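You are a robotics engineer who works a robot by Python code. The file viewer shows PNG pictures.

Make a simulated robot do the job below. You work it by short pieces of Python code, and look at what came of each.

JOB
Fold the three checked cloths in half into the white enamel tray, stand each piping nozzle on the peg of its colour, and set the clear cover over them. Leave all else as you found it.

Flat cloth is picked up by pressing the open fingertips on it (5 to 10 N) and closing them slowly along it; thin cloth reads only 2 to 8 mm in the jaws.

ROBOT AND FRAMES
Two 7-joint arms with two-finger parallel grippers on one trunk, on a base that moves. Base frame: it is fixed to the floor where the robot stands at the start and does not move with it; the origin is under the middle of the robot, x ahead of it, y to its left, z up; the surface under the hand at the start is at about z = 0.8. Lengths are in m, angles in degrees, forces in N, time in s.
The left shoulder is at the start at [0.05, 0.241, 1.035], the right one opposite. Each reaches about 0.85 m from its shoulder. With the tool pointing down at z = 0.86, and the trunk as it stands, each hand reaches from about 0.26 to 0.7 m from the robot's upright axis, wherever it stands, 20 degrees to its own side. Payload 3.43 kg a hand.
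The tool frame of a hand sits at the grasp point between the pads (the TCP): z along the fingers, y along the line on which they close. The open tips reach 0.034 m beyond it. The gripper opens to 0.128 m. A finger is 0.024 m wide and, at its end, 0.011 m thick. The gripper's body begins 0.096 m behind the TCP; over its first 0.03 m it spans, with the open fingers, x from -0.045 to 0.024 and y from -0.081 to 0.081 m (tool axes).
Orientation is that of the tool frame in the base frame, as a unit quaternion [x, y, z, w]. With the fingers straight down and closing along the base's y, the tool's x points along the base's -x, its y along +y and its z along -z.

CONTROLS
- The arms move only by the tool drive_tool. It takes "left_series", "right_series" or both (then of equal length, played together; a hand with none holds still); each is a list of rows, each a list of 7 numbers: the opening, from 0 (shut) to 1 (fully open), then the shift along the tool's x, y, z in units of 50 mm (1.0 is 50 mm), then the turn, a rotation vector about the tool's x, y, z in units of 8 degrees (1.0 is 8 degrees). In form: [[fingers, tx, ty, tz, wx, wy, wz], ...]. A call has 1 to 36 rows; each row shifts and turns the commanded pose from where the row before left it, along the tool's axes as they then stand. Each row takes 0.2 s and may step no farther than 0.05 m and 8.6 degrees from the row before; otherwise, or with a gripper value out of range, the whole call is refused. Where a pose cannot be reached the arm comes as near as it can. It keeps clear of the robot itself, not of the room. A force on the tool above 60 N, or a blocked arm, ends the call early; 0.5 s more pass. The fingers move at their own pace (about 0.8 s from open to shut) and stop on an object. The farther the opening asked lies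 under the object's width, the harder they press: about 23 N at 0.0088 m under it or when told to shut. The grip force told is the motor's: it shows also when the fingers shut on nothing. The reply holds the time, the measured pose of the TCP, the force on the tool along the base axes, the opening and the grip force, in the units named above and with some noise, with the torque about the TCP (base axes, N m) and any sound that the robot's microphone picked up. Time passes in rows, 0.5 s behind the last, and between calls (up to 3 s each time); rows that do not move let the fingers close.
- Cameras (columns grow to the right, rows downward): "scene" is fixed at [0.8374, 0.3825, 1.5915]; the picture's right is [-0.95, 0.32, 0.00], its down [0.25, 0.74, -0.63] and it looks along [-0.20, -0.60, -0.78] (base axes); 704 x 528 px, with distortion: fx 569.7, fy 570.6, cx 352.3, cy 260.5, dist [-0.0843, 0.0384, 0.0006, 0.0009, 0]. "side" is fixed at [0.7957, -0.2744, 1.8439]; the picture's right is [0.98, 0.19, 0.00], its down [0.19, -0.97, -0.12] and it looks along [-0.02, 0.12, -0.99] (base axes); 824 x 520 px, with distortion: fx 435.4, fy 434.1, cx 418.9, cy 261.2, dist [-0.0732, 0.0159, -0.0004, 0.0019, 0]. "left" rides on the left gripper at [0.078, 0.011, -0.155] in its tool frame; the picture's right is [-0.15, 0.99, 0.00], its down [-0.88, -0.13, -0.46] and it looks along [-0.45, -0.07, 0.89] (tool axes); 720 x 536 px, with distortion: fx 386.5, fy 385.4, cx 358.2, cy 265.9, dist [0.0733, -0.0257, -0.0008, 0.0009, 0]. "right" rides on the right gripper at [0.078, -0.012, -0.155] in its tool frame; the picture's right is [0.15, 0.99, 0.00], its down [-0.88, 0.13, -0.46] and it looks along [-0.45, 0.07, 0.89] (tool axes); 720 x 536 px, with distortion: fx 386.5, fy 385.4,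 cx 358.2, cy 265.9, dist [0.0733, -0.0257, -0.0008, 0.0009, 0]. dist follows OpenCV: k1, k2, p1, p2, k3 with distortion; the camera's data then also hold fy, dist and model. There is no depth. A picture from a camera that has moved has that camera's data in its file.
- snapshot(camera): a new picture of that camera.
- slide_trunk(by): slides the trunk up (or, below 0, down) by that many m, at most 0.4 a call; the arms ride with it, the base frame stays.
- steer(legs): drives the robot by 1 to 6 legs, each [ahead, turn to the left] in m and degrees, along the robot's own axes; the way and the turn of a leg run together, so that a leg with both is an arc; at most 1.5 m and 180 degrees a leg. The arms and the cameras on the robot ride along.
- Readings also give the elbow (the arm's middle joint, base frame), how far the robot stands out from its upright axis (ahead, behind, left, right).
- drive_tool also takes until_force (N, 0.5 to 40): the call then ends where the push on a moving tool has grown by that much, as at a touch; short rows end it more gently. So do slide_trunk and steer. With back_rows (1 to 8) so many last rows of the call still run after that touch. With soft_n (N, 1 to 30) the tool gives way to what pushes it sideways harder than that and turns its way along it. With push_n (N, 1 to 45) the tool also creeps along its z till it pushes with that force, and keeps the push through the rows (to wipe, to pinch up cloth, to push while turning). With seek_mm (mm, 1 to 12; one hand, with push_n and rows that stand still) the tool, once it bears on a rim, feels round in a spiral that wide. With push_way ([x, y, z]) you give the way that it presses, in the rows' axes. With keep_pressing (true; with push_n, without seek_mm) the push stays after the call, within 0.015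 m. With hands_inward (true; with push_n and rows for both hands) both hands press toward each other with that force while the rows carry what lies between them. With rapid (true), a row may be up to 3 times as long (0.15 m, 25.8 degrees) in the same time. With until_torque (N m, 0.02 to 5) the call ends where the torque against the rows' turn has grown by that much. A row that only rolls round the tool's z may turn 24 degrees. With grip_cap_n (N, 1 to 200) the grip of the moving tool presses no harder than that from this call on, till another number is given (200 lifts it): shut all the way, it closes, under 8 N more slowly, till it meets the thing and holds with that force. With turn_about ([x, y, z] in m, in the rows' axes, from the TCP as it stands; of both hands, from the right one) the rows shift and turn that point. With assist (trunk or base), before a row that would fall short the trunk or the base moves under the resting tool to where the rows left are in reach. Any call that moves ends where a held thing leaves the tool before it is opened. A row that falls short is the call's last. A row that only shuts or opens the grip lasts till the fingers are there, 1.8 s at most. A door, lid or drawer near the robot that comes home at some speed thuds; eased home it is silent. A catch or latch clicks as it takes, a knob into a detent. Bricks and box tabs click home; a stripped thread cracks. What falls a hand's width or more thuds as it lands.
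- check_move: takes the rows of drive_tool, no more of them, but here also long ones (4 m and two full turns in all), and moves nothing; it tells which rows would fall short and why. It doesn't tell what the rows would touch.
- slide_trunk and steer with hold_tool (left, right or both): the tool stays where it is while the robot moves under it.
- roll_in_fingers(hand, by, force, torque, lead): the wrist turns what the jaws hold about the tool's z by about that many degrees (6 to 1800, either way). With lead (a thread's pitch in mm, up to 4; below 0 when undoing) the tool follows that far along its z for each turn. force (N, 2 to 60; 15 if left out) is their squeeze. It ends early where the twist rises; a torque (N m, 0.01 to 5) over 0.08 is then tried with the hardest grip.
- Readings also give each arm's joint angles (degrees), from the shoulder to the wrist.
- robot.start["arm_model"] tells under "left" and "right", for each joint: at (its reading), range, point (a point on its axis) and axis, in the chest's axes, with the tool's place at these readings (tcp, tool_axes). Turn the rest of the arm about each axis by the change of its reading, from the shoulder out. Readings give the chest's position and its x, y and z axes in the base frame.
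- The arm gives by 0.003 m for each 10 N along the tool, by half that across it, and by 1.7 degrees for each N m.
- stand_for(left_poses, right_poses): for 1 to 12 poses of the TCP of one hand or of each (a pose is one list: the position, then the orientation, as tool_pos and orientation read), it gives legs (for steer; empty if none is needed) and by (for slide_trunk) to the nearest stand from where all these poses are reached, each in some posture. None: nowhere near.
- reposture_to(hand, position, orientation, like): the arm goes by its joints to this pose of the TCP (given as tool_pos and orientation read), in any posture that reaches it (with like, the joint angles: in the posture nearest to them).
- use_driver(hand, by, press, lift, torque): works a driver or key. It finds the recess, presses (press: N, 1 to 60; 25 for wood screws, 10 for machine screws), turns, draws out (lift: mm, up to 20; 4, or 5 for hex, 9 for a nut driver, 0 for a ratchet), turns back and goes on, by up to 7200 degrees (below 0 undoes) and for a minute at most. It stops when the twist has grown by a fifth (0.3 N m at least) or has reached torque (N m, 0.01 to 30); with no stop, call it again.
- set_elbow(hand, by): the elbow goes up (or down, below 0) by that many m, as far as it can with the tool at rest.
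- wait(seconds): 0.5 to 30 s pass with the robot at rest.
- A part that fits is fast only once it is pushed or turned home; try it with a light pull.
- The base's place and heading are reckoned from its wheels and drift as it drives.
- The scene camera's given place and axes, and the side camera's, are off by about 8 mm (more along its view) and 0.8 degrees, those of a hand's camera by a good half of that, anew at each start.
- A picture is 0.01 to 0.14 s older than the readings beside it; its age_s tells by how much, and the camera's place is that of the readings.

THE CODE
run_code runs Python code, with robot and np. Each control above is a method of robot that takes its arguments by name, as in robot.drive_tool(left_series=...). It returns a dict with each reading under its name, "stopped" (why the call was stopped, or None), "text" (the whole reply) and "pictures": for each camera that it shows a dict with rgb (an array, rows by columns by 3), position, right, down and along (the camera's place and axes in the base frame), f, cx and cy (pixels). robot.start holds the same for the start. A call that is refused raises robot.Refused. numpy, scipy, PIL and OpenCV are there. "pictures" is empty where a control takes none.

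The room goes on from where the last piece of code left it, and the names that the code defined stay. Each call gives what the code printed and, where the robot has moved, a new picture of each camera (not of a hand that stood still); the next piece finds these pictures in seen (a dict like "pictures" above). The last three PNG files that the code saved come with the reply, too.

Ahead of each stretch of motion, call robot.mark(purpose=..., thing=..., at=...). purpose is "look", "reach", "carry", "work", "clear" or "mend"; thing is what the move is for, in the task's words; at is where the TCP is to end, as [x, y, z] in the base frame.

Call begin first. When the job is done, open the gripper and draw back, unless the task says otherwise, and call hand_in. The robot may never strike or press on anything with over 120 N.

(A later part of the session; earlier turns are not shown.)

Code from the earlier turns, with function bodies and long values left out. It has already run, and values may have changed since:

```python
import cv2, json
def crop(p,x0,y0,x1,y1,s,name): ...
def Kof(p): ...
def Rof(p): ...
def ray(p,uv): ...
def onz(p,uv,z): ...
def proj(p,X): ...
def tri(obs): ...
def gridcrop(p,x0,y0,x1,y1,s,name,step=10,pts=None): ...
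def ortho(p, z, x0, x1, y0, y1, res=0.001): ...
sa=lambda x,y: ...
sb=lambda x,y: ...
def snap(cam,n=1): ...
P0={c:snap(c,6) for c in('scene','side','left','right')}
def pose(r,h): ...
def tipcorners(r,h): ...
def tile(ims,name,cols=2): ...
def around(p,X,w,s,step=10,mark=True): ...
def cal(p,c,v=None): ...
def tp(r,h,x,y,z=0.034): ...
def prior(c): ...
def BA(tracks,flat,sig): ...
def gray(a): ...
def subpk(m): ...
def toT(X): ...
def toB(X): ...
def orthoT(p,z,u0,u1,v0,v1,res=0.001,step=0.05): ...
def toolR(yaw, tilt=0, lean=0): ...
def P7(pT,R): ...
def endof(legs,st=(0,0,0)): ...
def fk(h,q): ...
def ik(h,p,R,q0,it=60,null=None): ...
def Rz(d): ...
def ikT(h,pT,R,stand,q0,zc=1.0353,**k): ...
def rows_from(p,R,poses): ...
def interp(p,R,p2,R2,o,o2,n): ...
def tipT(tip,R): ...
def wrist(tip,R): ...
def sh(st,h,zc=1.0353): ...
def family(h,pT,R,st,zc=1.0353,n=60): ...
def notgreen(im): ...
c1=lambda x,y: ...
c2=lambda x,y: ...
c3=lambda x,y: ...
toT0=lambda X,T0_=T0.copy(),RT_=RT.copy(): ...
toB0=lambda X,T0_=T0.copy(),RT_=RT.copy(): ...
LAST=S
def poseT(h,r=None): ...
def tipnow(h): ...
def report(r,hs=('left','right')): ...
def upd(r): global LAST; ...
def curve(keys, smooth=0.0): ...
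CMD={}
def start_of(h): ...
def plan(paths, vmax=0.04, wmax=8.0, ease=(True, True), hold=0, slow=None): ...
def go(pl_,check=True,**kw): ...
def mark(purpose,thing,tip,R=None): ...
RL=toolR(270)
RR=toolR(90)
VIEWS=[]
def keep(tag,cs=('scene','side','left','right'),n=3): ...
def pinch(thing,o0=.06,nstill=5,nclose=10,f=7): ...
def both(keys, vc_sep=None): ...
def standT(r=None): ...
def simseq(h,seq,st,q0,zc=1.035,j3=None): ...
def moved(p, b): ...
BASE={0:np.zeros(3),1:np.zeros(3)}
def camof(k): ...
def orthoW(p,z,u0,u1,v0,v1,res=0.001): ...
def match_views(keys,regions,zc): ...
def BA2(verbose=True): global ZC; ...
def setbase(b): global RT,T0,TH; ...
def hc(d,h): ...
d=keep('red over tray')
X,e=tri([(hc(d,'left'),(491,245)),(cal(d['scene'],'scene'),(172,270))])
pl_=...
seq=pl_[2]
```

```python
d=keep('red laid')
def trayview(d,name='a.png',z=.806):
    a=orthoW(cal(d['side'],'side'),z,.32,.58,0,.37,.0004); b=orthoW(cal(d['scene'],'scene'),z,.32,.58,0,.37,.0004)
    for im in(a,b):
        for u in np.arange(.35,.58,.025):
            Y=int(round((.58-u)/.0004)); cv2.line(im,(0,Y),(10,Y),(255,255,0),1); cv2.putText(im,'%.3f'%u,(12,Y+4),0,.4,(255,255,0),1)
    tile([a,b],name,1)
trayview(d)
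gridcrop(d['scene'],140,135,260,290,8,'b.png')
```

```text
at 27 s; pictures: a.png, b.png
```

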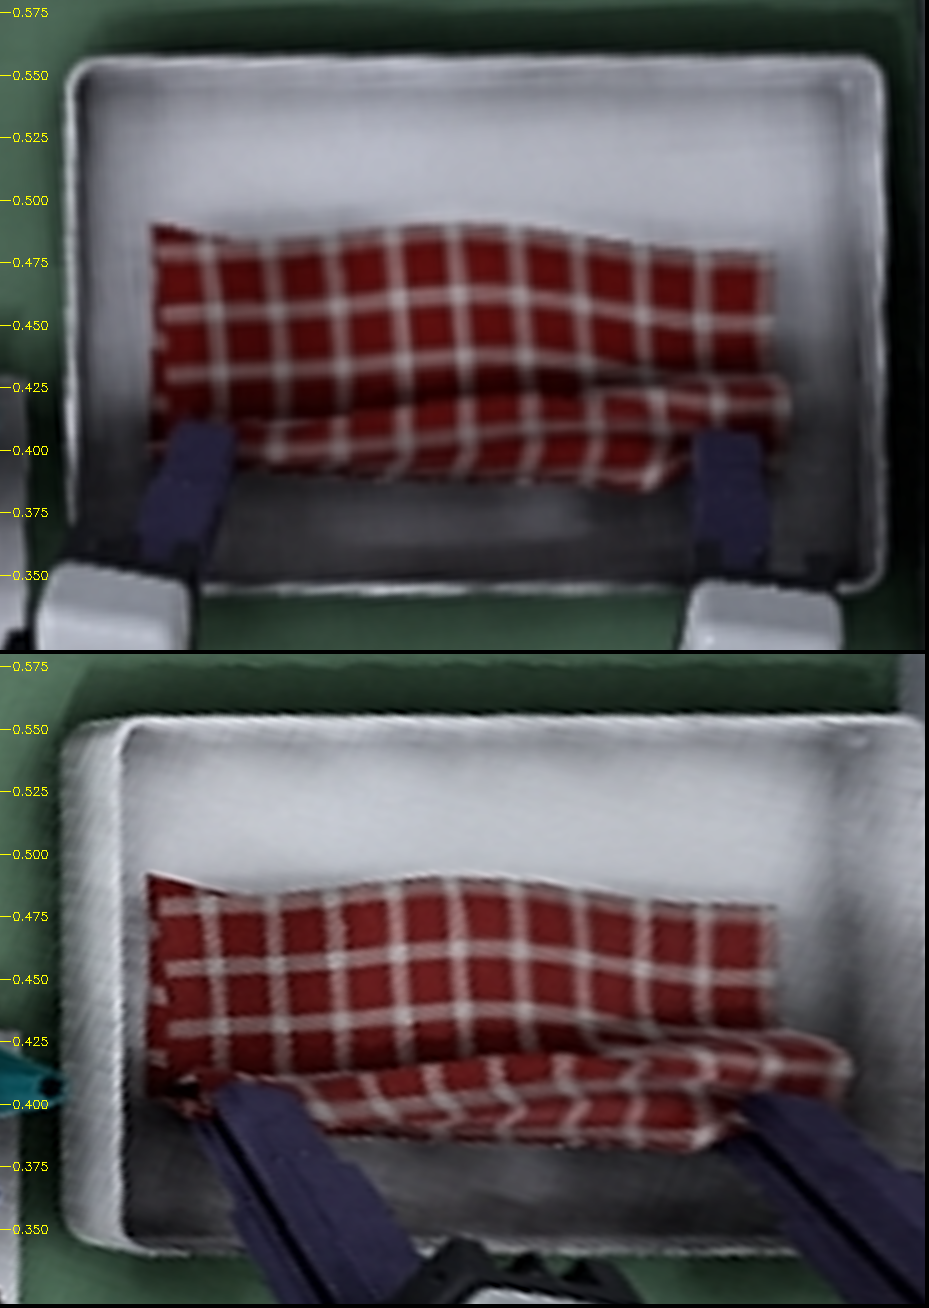

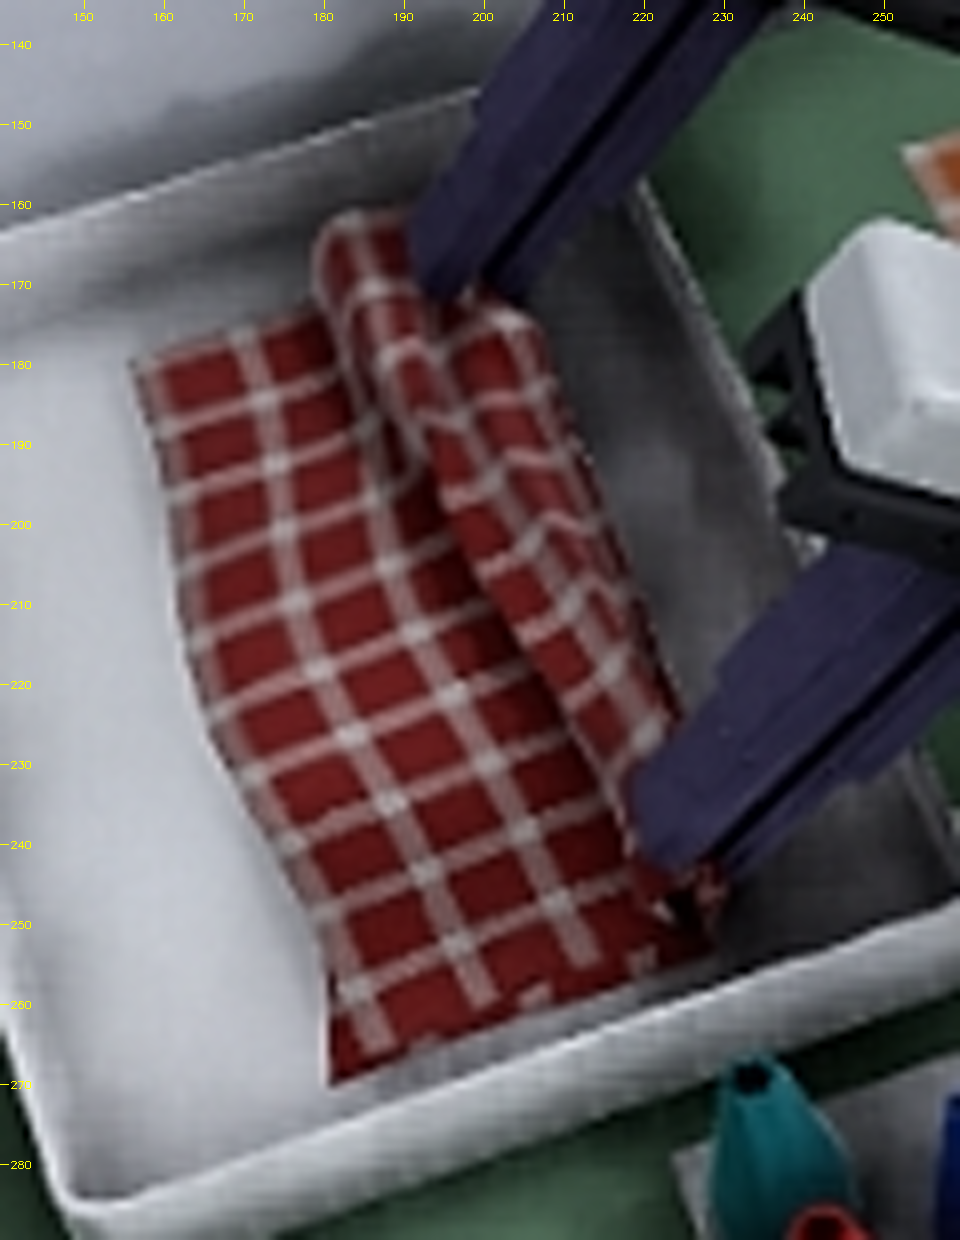

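```python
def release_cloth(thing,u=.400,z=.823,t=40,vc=.187,ll=14,lr=10):
    mark('clear',thing,[u-.05,vc+.12,z+.075],toolR(270,t-6,-ll))
    rows={h+'_series':[[.018/.128,0,0,0,0,0,0]] for h in('left','right')}
    for h in('left','right'): CMD[h]=(CMD[h][0],CMD[h][1],.018)
    P_={}
    for h,yaw,ln in(('left',270,ll),('right',90,lr)):
        tip,R,_=CMD[h]
        P_[h]=[(.5,tip-R[:,2]*.04,R,.018),(1,tip-R[:,2]*.065+[-.005,.012,.03],toolR(yaw,t-6,-ln),.03)]
    pl_=plan(P_,vmax=.02)
    for k in rows: rows[k]=rows[k]+[rows[k][0]]+pl_[0][k]
    return go((rows,pl_[1],pl_[2]))
r=release_cloth('red checked cloth')
d=keep('red released'); trayview(d); gridcrop(d['scene'],140,135,260,290,8,'b.png');
```

```text
t 29.6 stopped None base [0.1492, -0.1427, -12.2] chest z 1.0343
left tip [0.3561 0.3169 0.9013] z [ 0.54  -0.241 -0.807] open 0.0302 grip 0.0 F [-0.4, -1.1, -1.2] q [113.6, 3.7, -109.7, 71.4, -94.7, 63.4, -4.9] elbow [0.138 0.672 1.152]
right tip [0.3524 0.1081 0.9025] z [ 0.55  -0.171 -0.817] open 0.0302 grip 0.0 F [0.3, 0.1, 1.9] q [116.7, 30.2, -119.9, 71.9, -86.0, 55.0, -62.6] elbow [-0.089  0.089  1.149]
["left joints allow a turn about the tool's z of: [160.0, -180.0]", "right joints allow a turn about the tool's z of: [240.0, -110.0]"]
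at 30 s; pictures: scene, right, left, side, a.png, b.png
```

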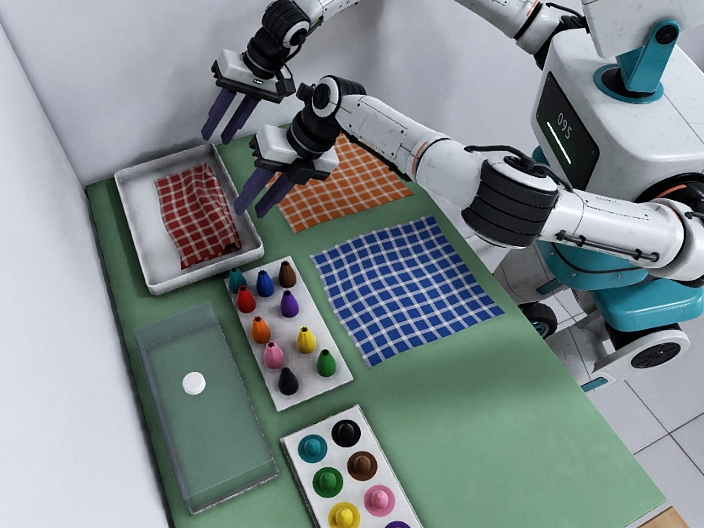

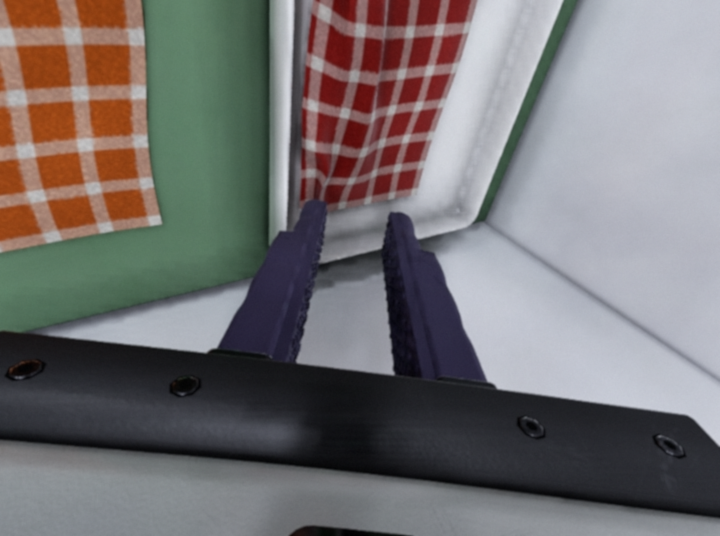

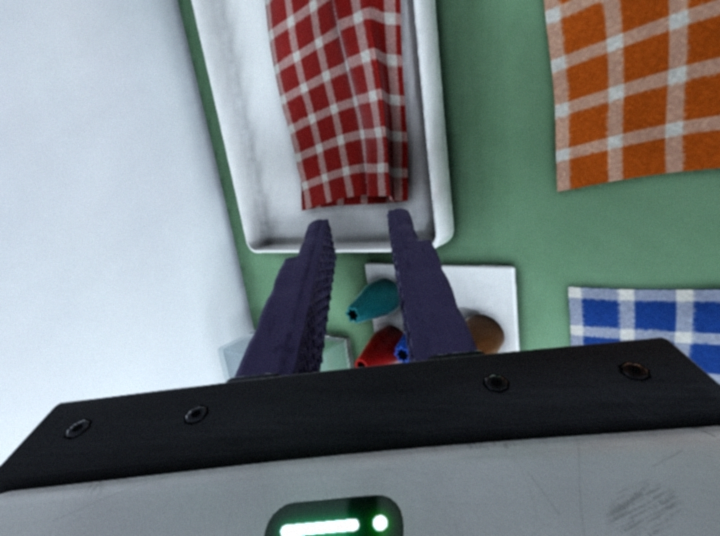

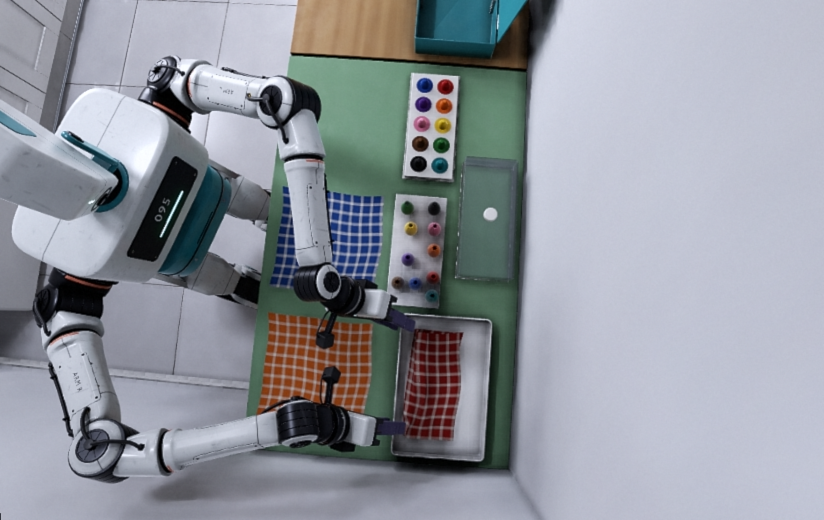

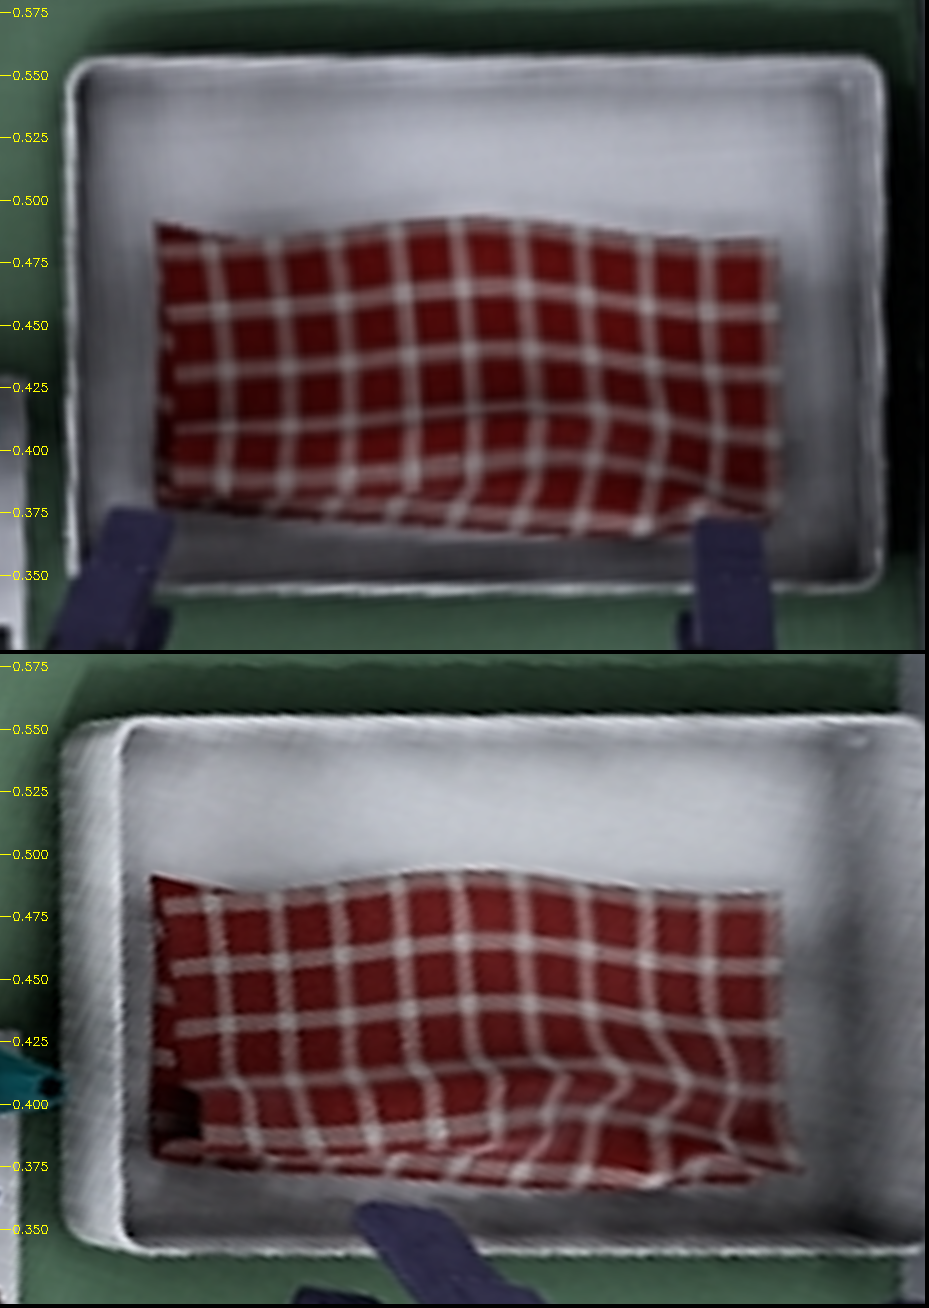

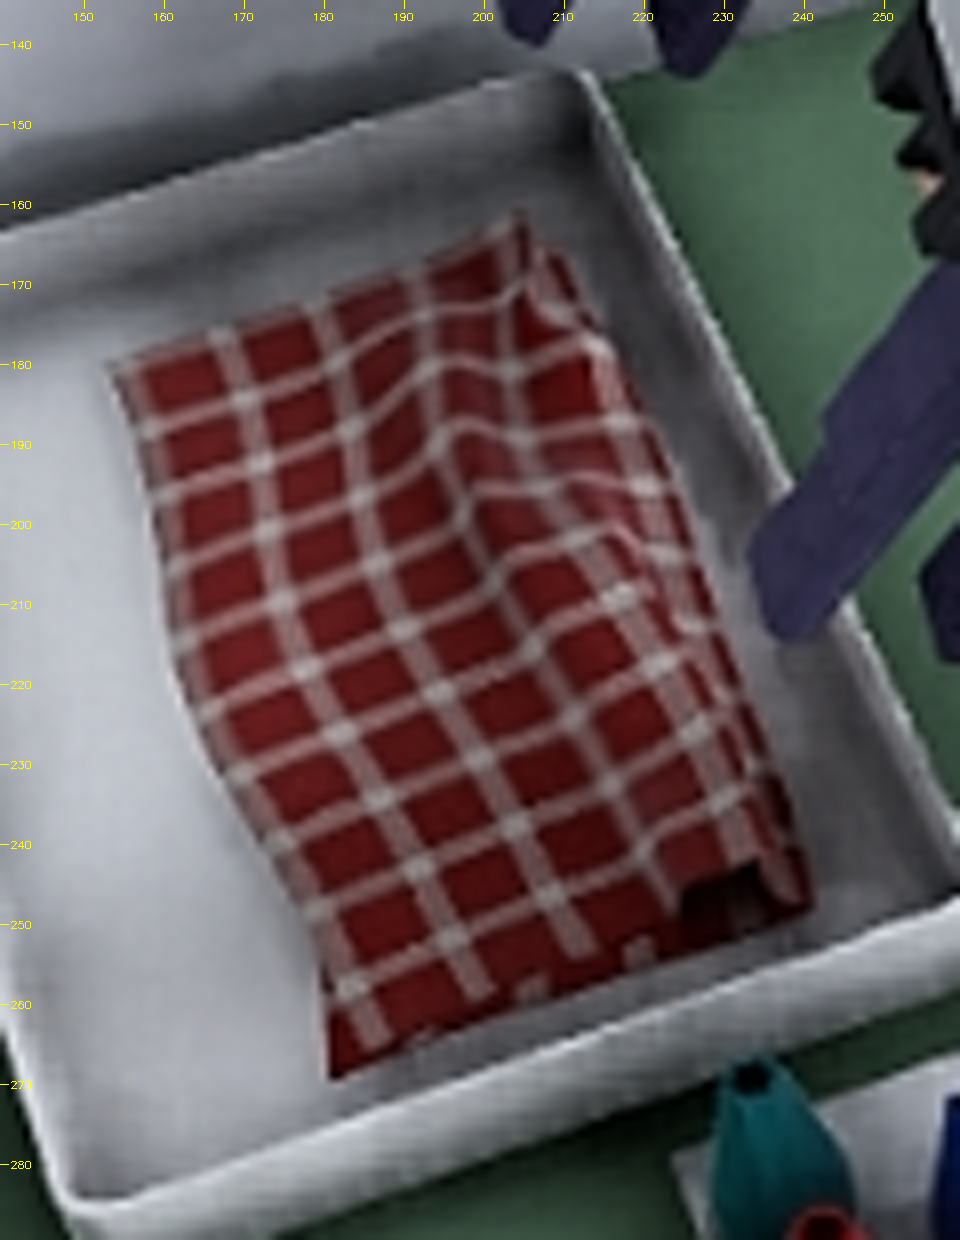

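```python
def azint(obs):
    A=[];b=[]
    for p,uv in obs:
        o,dd=ray(p,uv); n=np.array([-dd[1],dd[0]]); n/=np.linalg.norm(n); A.append(n); b.append(n@o[:2])
    xy=np.linalg.lstsq(np.array(A),np.array(b),rcond=None)[0]; return toT0([xy[0],xy[1],0])[:2],np.array(A)@xy-b
dv={t:dd for t,dd,_ in VIEWS}
print('wall corner',azint([(hc(dv['red over tray'],'right'),(560,321)),(hc(dv['red released'],'right'),(600,299)),(hc(dv['red laid'],'right'),(620,312)),(cal(P0['side'],'side'),(530,503)),(cal(P0['scene'],'scene'),(45,113))]))
st=standT(); e=Rz(st[2]).T@(toT(LAST['right_elbow'])-[st[0],st[1],0]); print(LAST['stands out'],e)
np.set_printoptions(precision=3)
for j3 in(-115,-125,-135,-144):
    print(j3,simseq('right',[([.149,.09,.81],toolR(90),0),([.149,.09,.81],toolR(90,0,-5),0),([.19,.10,.9],toolR(90,12,-5),0),([.27,.11,.97],toolR(90,28,-7),0)],st,LAST['right_joint angles'],j3=j3)[:,9:12].ravel())
st2=st+np.r_[-.08*np.cos(np.radians(st[2])),-.08*np.sin(np.radians(st[2])),0]
print('backed',simseq('right',[([.149,.09,.81],toolR(90),0),([.19,.10,.9],toolR(90,12,-5),0),([.27,.11,.97],toolR(90,28,-7),0)],st2,LAST['right_joint angles'],j3=-120)[:,9:12].ravel())
print('blue',simseq('left',[([.1537,.601,.81],toolR(270),0),([.2,.56,.97],toolR(270,20,-5),0)],st,LAST['left_joint angles'],j3=-120),simseq('right',[([.1485,.395,.81],toolR(90),0),([.2,.36,.97],toolR(90,20),0)],st,LAST['right_joint angles'],j3=-120))
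np.set_printoptions(precision=4)
```

```text
wall corner (array([ 0.6245, -0.0059]), array([ 0.0003, -0.0004,  0.0002, -0.0001,  0.    ]))
[0.74, 0.28, 0.31, 0.46] [ 0.3004 -0.3825  1.149 ]
-115 [-0.145  0.034  1.111 -0.14   0.037  1.114 -0.156  0.044  1.153 -0.144  0.062  1.177]
-125 [-0.143  0.042  1.134 -0.138  0.046  1.138 -0.158  0.055  1.177 -0.149  0.075  1.2  ]
-135 [-0.139  0.055  1.158 -0.135  0.06   1.163 -0.159  0.07   1.201 -0.152  0.092  1.224]
-144 [-0.134  0.07   1.179 -0.13   0.077  1.186 -0.158  0.088  1.224 -0.153  0.112  1.244]
backed [-0.15   0.109  1.109 -0.166  0.114  1.155 -0.155  0.137  1.173]
blue [[ 123.994   43.86  -120.     122.13   -71.825   73.655   -2.611    0.       0.       0.122    0.889    1.158    0.154    0.601    1.08 ]
 [ 149.347   36.492 -119.997  117.155  -64.639   74.413   -4.279    0.       0.       0.055    0.878    1.253    0.108    0.583    1.223]] [[ 121.449    9.522 -119.964   94.5    -58.186   67.016  -38.2      0.       0.      -0.038    0.185    1.188    0.149    0.395    1.08 ]
 [ 141.762   17.158 -119.99    96.122  -56.325   64.842  -43.095    0.       0.      -0.121    0.17     1.266    0.108    0.36     1.224]]
at 30 s; pictures: none, as the robot has not moved
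```

```python
pl_=plan({'left':[(.35,[.285,.44,.905],toolR(270,22,-9),.045),(.8,[.168,.59,.855],toolR(270,3,-1),.06),(1,[.1537,.601,.807],RL,.06)],
          'right':[(.35,[.285,.23,.905],toolR(90,22,-6),.045),(.8,[.163,.384,.855],toolR(90,3,0),.06),(1,[.1485,.395,.807],RR,.06)]},vmax=.04)
seq=pl_[2]; e=simseq('right',seq['right'],standT(),LAST['right_joint angles'],j3=-118)[:,10]; print(e)
if e.min()>.085:
    mark('reach','blue checked cloth',[.1537,.601,.807]); r=go(pl_)
    d=keep('blue hover')
```

```text
[0.0896 0.0978 0.1073 0.1184 0.1296 0.1406 0.1521 0.1642 0.1761 0.1805 0.1797]
t 32.7 stopped None base [0.1492, -0.1427, -12.2] chest z 1.0349
left tip [0.1538 0.6019 0.8066] z [ 0.     0.003 -1.   ] open 0.0602 grip 0.0 F [0.4, -1.5, 1.5] q [118.4, 45.7, -114.2, 121.7, -74.8, 77.5, -1.9] elbow [0.125 0.894 1.137]
right tip [0.1482 0.3946 0.8073] z [-0.001  0.004 -1.   ] open 0.0603 grip 0.0 F [0.5, -0.2, 1.6] q [116.7, 11.8, -114.7, 94.1, -63.6, 71.2, -35.7] elbow [-0.034  0.171  1.165]
["left joints allow a turn about the tool's z of: [170.0, -180.0]", "right joints allow a turn about the tool's z of: [230.0, -140.0]"]
at 33 s; pictures: scene, right, left, side
```

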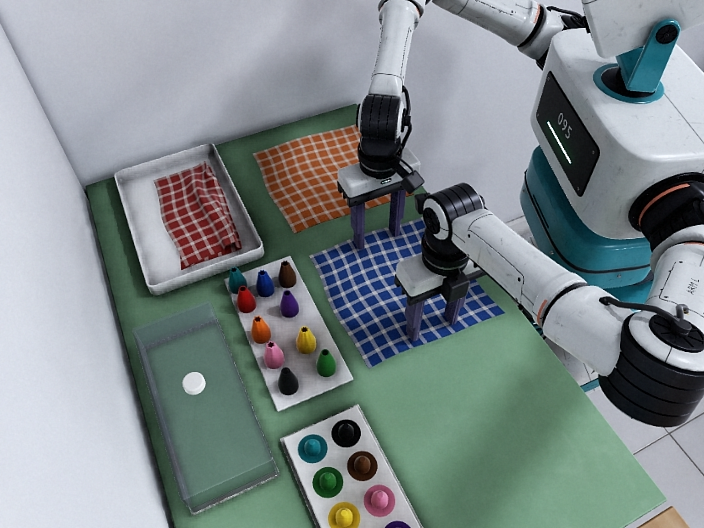

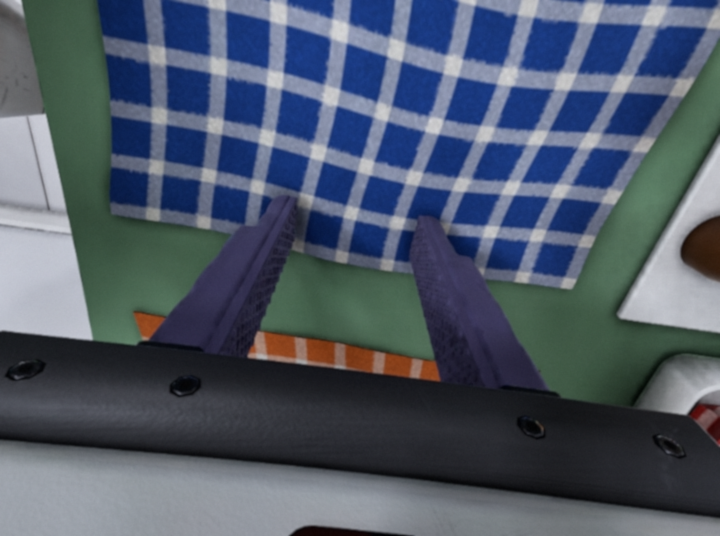

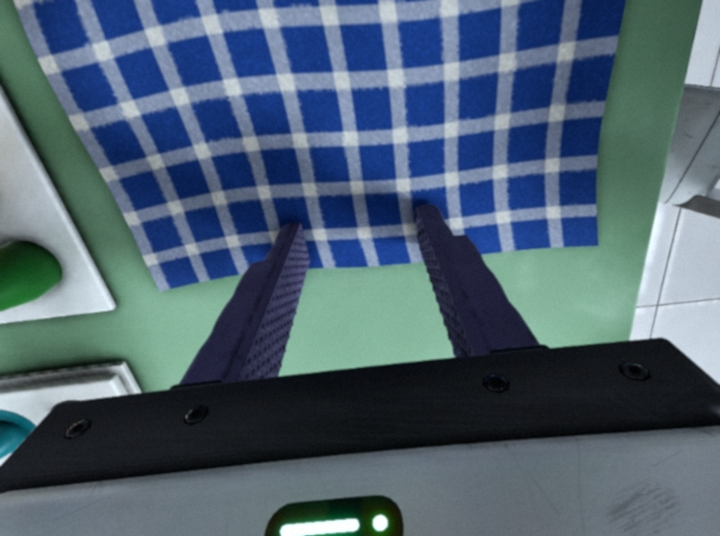

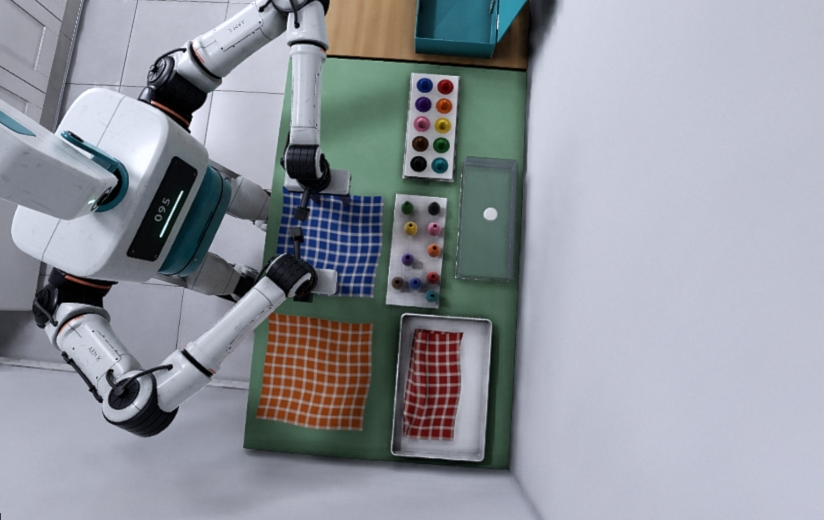

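```python
r=pinch('blue checked cloth',nstill=6,nclose=9)
if all(.002<r[h+'_opening']<.008 for h in('left','right')) and not r['stopped']:
    for h in('left','right'):
        t,R,o=CMD[h]; CMD[h]=(t-[0,0,.002],toolR(270 if h=='left' else 90),0.)
    pl_=plan(both([(.2,.158,.497,.895,6,1,0,0,.204),(.4,.235,.455,.982,24,6,2,0,.204),(.72,.43,.27,.99,47,13,7,0,.2035),(.88,.495,.195,.972,57,17,9,0,.2035),(1,.514,.187,.928,62,18,10,0,.2035)]),vmax=.034,wmax=6)
    seq=pl_[2]; e=simseq('right',seq['right'],standT(),LAST['right_joint angles'],j3=-116); print(e[:,10],e[:,7].max(),e[-1,3])
    if e[:,10].min()>.088:
        mark('carry','blue checked cloth',[.514,.289,.928],toolR(270,62,-18)); r=go(pl_)
        d=keep('blue over tray'); tile([gridcrop(d['scene'],95,130,215,290,6,None),gridcrop(d['side'],420,310,500,470,6,None)],'a.png')
```

```text
t 38.4 stopped None base [0.1492, -0.1427, -12.2] chest z 1.0349
left tip [0.1529 0.6012 0.8024] z [-0.003  0.003 -1.   ] open 0.0071 grip 18.5 F [-1.5, -0.2, 8.1] q [117.6, 45.4, -114.3, 121.5, -75.2, 77.2, -1.6] elbow [0.127 0.893 1.134]
right tip [0.1485 0.3958 0.8015] z [ 0.001  0.001 -1.   ] open 0.0035 grip 19.5 F [0.4, 1.6, 6.0] q [116.0, 11.5, -114.9, 94.1, -64.4, 70.6, -35.3] elbow [-0.032  0.173  1.162]
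["left joints allow a turn about the tool's z of: [170.0, -180.0]", "right joints allow a turn about the tool's z of: [230.0, -140.0]"]
[0.1762 0.1786 0.1805 0.1816 0.1799 0.1759 0.1683 0.1582 0.1493 0.1419 0.1361 0.132  0.1296 0.1286 0.1288 0.1295 0.1322 0.1376 0.1397 0.1386] 1.2205612757824462e-08 41.18137819846567
t 42.9 stopped None base [0.1492, -0.1427, -12.2] chest z 1.0347
left tip [0.5142 0.2874 0.9271] z [ 0.837 -0.318 -0.445] open 0.0028 grip 7.8 F [0.1, -1.3, -0.7] q [102.7, -3.3, -116.4, 48.1, -124.7, 43.3, -3.4] elbow [0.142 0.631 1.094]
right tip [0.5128 0.0854 0.9249] z [ 0.868 -0.17  -0.466] open 0.0034 grip 19.2 F [-2.2, 1.7, 1.1] q [100.2, 16.3, -116.8, 39.6, -93.9, 23.8, -62.8] elbow [-0.021  0.142  1.079]
["left joints allow a turn about the tool's z of: [170.0, -200.0]", "right joints allow a turn about the tool's z of: [240.0, -110.0]"]
at 43 s; pictures: scene, right, left, side, a.png
```

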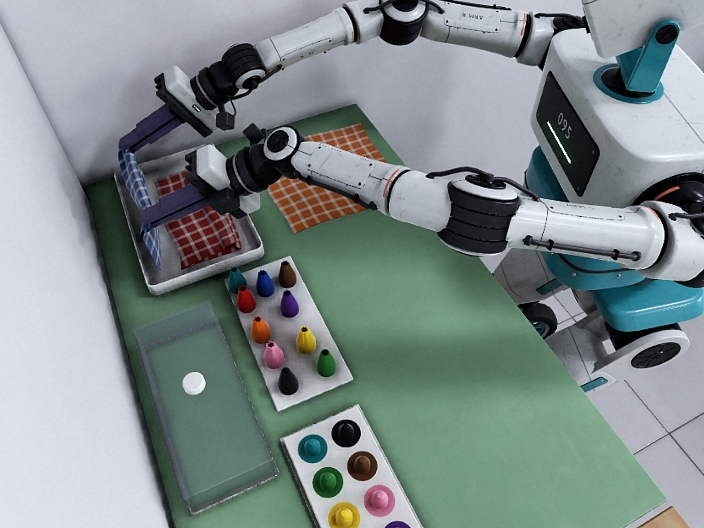

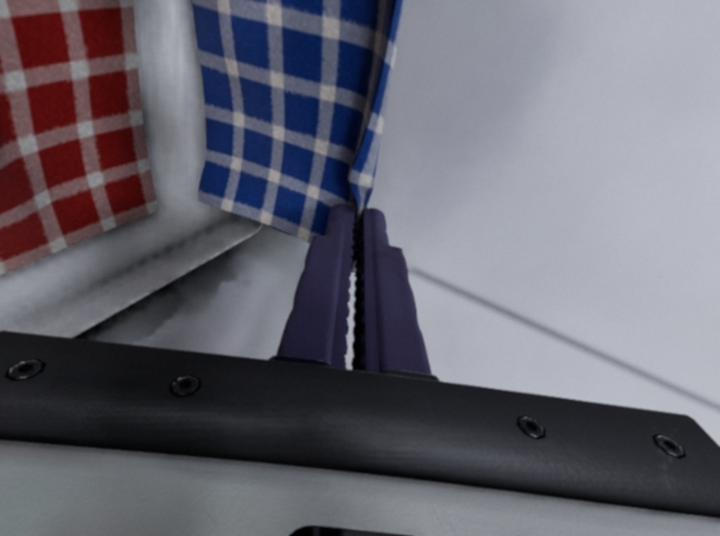

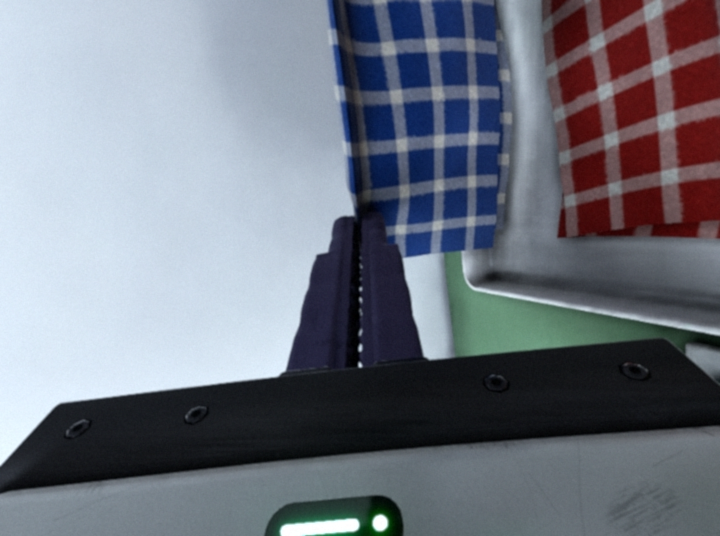

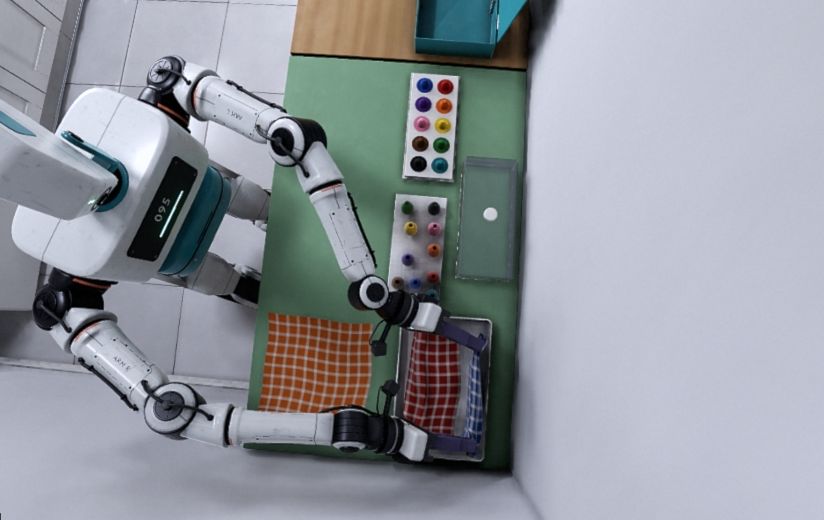

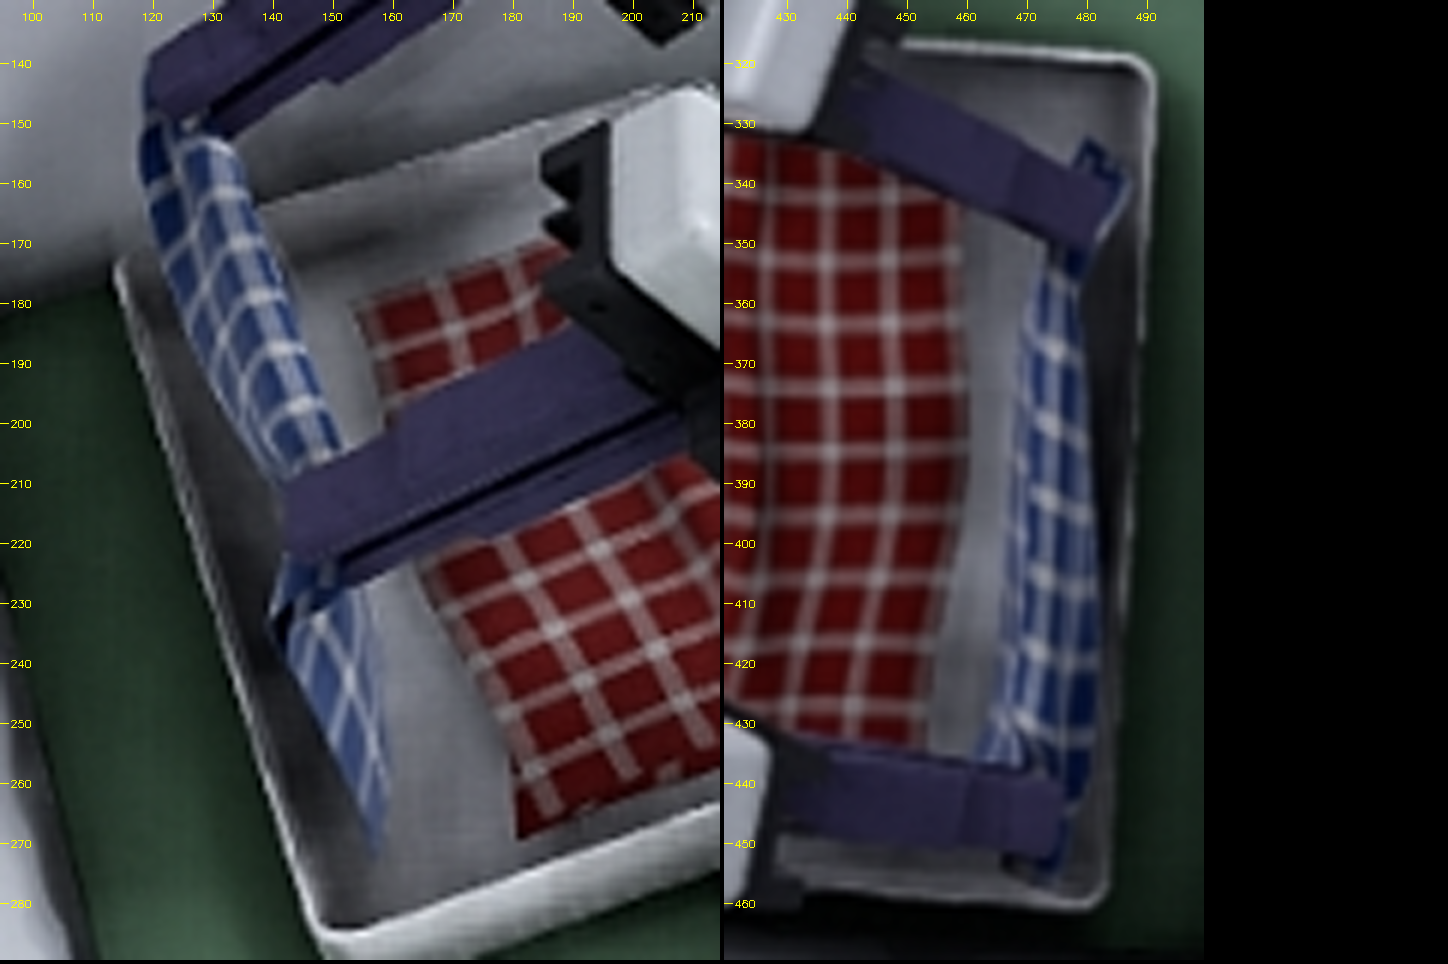

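```python
pl_=plan(both([(.15,.508,.187,.912,61,18,10,0,.2035),(.4,.483,.187,.898,56,17,10,0,.2035),(.68,.452,.187,.870,50,16,10,0,.2035),(1,.423,.187,.834,44,14,10,0,.2035)]),vmax=.018,wmax=5)
mark('work','blue checked cloth',[.423,.289,.834],toolR(270,44,-14))
r=go(pl_)
d=keep('blue laid'); trayview(d)
```

```text
t 45.5 stopped None base [0.1492, -0.1427, -12.2] chest z 1.0345
left tip [0.4261 0.2891 0.8343] z [ 0.677 -0.237 -0.697] open 0.0028 grip 8.7 F [0.2, -0.4, 0.5] q [101.1, -3.8, -114.0, 56.7, -111.7, 54.9, -2.4] elbow [0.141 0.628 1.086]
right tip [0.4209 0.0851 0.8335] z [ 0.687 -0.173 -0.706] open 0.0034 grip 18.9 F [0.4, 1.5, 2.0] q [104.1, 26.0, -121.7, 60.7, -95.0, 36.2, -58.4] elbow [-0.055  0.1    1.094]
["left joints allow a turn about the tool's z of: [170.0, -200.0]", "right joints allow a turn about the tool's z of: [230.0, -110.0]"]
at 45 s; pictures: scene, right, left, side, a.png
```

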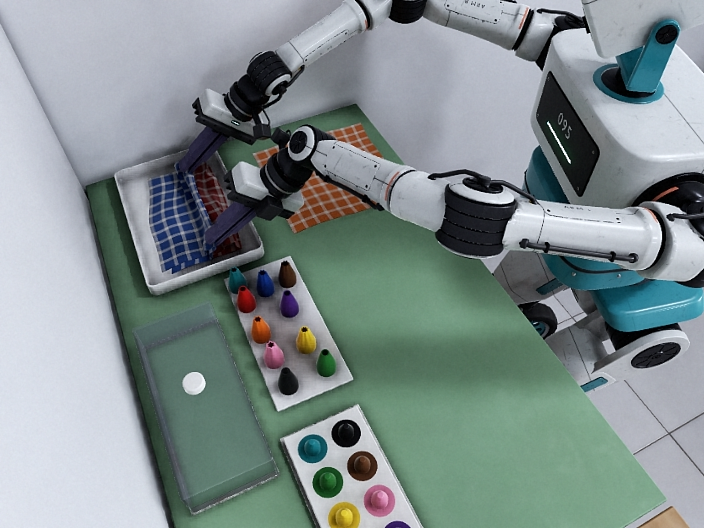

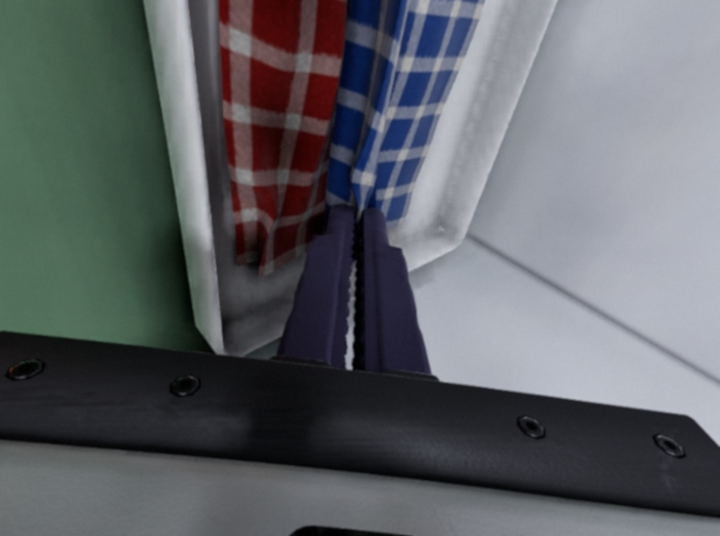

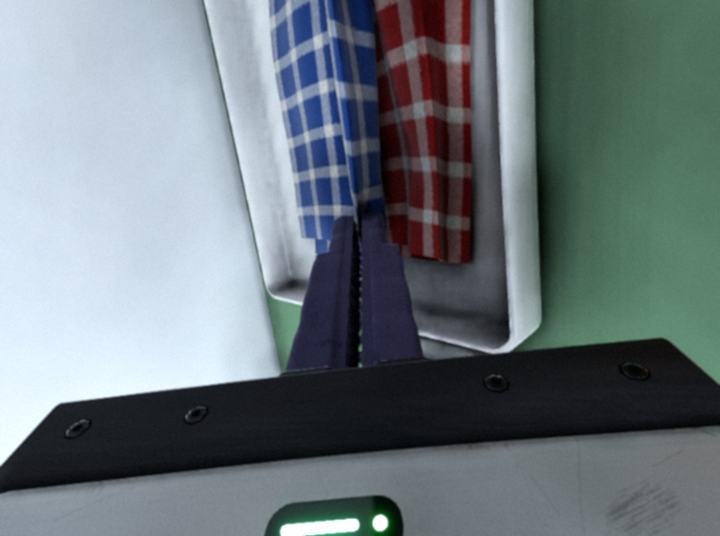

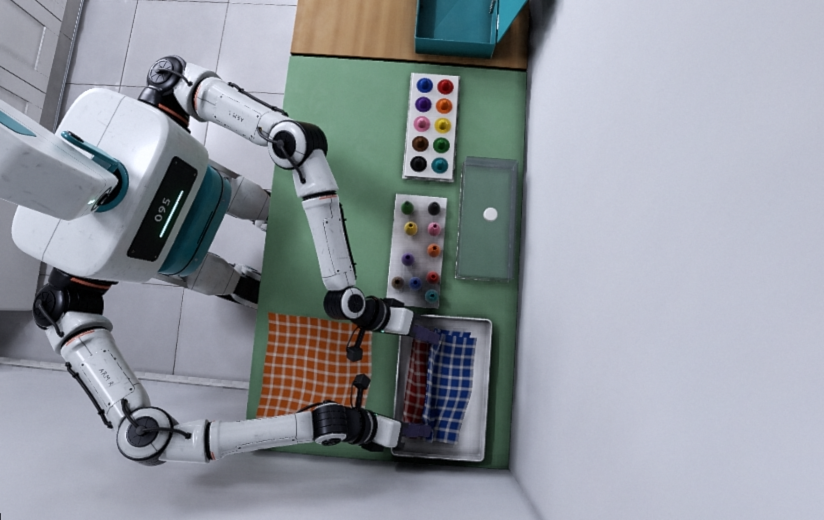

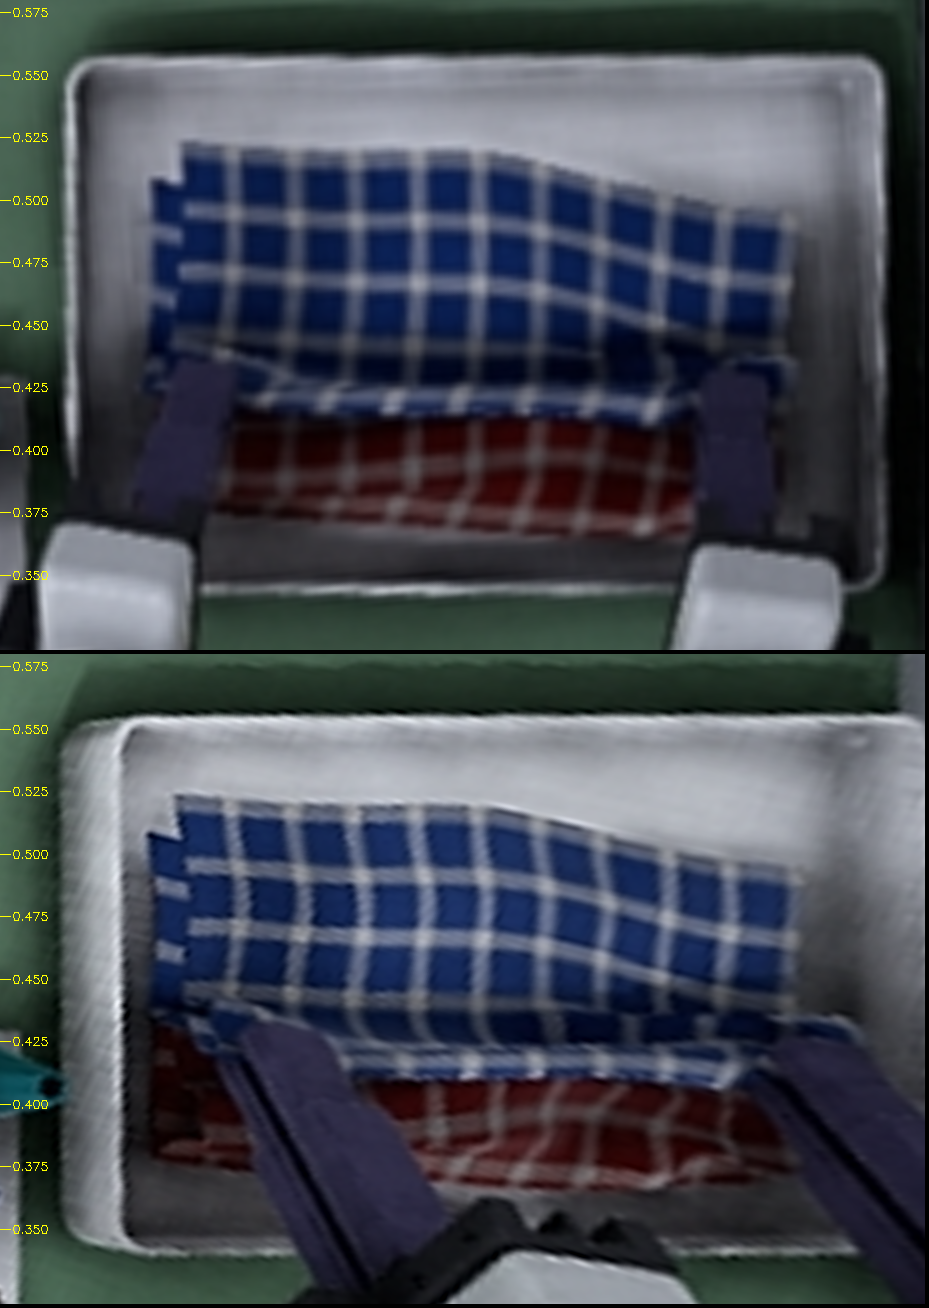

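```python
def release_cloth(thing,t,back=.012,ll=14,lr=10,up=(-.0,.012,.03)):
    P_={};pre={}
    for h,yaw,ln in(('left',270,ll),('right',90,lr)):
        tip,R,_=CMD[h]; t2=tip+[-back,0,0]
        pre[h]=rows_from(tipT(tip,R),R,[(tipT(tip+[-back*.6,0,0],R),R,0),(tipT(t2,R),R,0),(tipT(t2,R),R,.018/.128),(tipT(t2,R),R,.018/.128)])
        P_[h]=[(.5,t2-R[:,2]*.036,R,.018),(1,t2-R[:,2]*.052+up,toolR(yaw,t-8,-ln),.03)]
    ends={};seqs={};rows={}
    global start_of
    old=start_of; start_of=lambda h:(CMD[h][0]+[-back,0,0],CMD[h][1])
    for h in P_: CMD[h]=(CMD[h][0],CMD[h][1],.018)
    try: pl_=plan(P_,vmax=.02)
    finally: start_of=old
    e=simseq('right',pl_[2]['right'],standT(),LAST['right_joint angles'],j3=-119)[:,10]; print('elbow',e)
    mark('clear',thing,pl_[1]['left'][0],pl_[1]['left'][1])
    return go(({h+'_series':pre[h]+pl_[0][h+'_series'] for h in P_},pl_[1],pl_[2]))
r=release_cloth('blue checked cloth',44)
d=keep('blue released'); trayview(d); gridcrop(d['scene'],130,135,260,290,8,'b.png');
```

```text
elbow [0.0817 0.0747 0.0719 0.0772 0.0877 0.0949]
t 48.4 stopped None base [0.1492, -0.1427, -12.2] chest z 1.0351
left tip [0.3782 0.3129 0.9004] z [ 0.57  -0.241 -0.786] open 0.0298 grip 0.0 F [-0.1, -0.2, -1.2] q [109.6, 3.3, -106.4, 67.3, -100.2, 64.5, -6.9] elbow [0.143 0.667 1.134]
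right tip [0.3737 0.1062 0.9007] z [ 0.585 -0.176 -0.792] open 0.0304 grip 0.0 F [-0.3, 1.0, 0.8] q [114.9, 28.1, -120.4, 68.2, -86.6, 51.7, -62.7] elbow [-0.078  0.096  1.145]
["left joints allow a turn about the tool's z of: [160.0, -180.0]", "right joints allow a turn about the tool's z of: [240.0, -110.0]"]
at 48 s; pictures: scene, right, left, side, a.png, b.png
```

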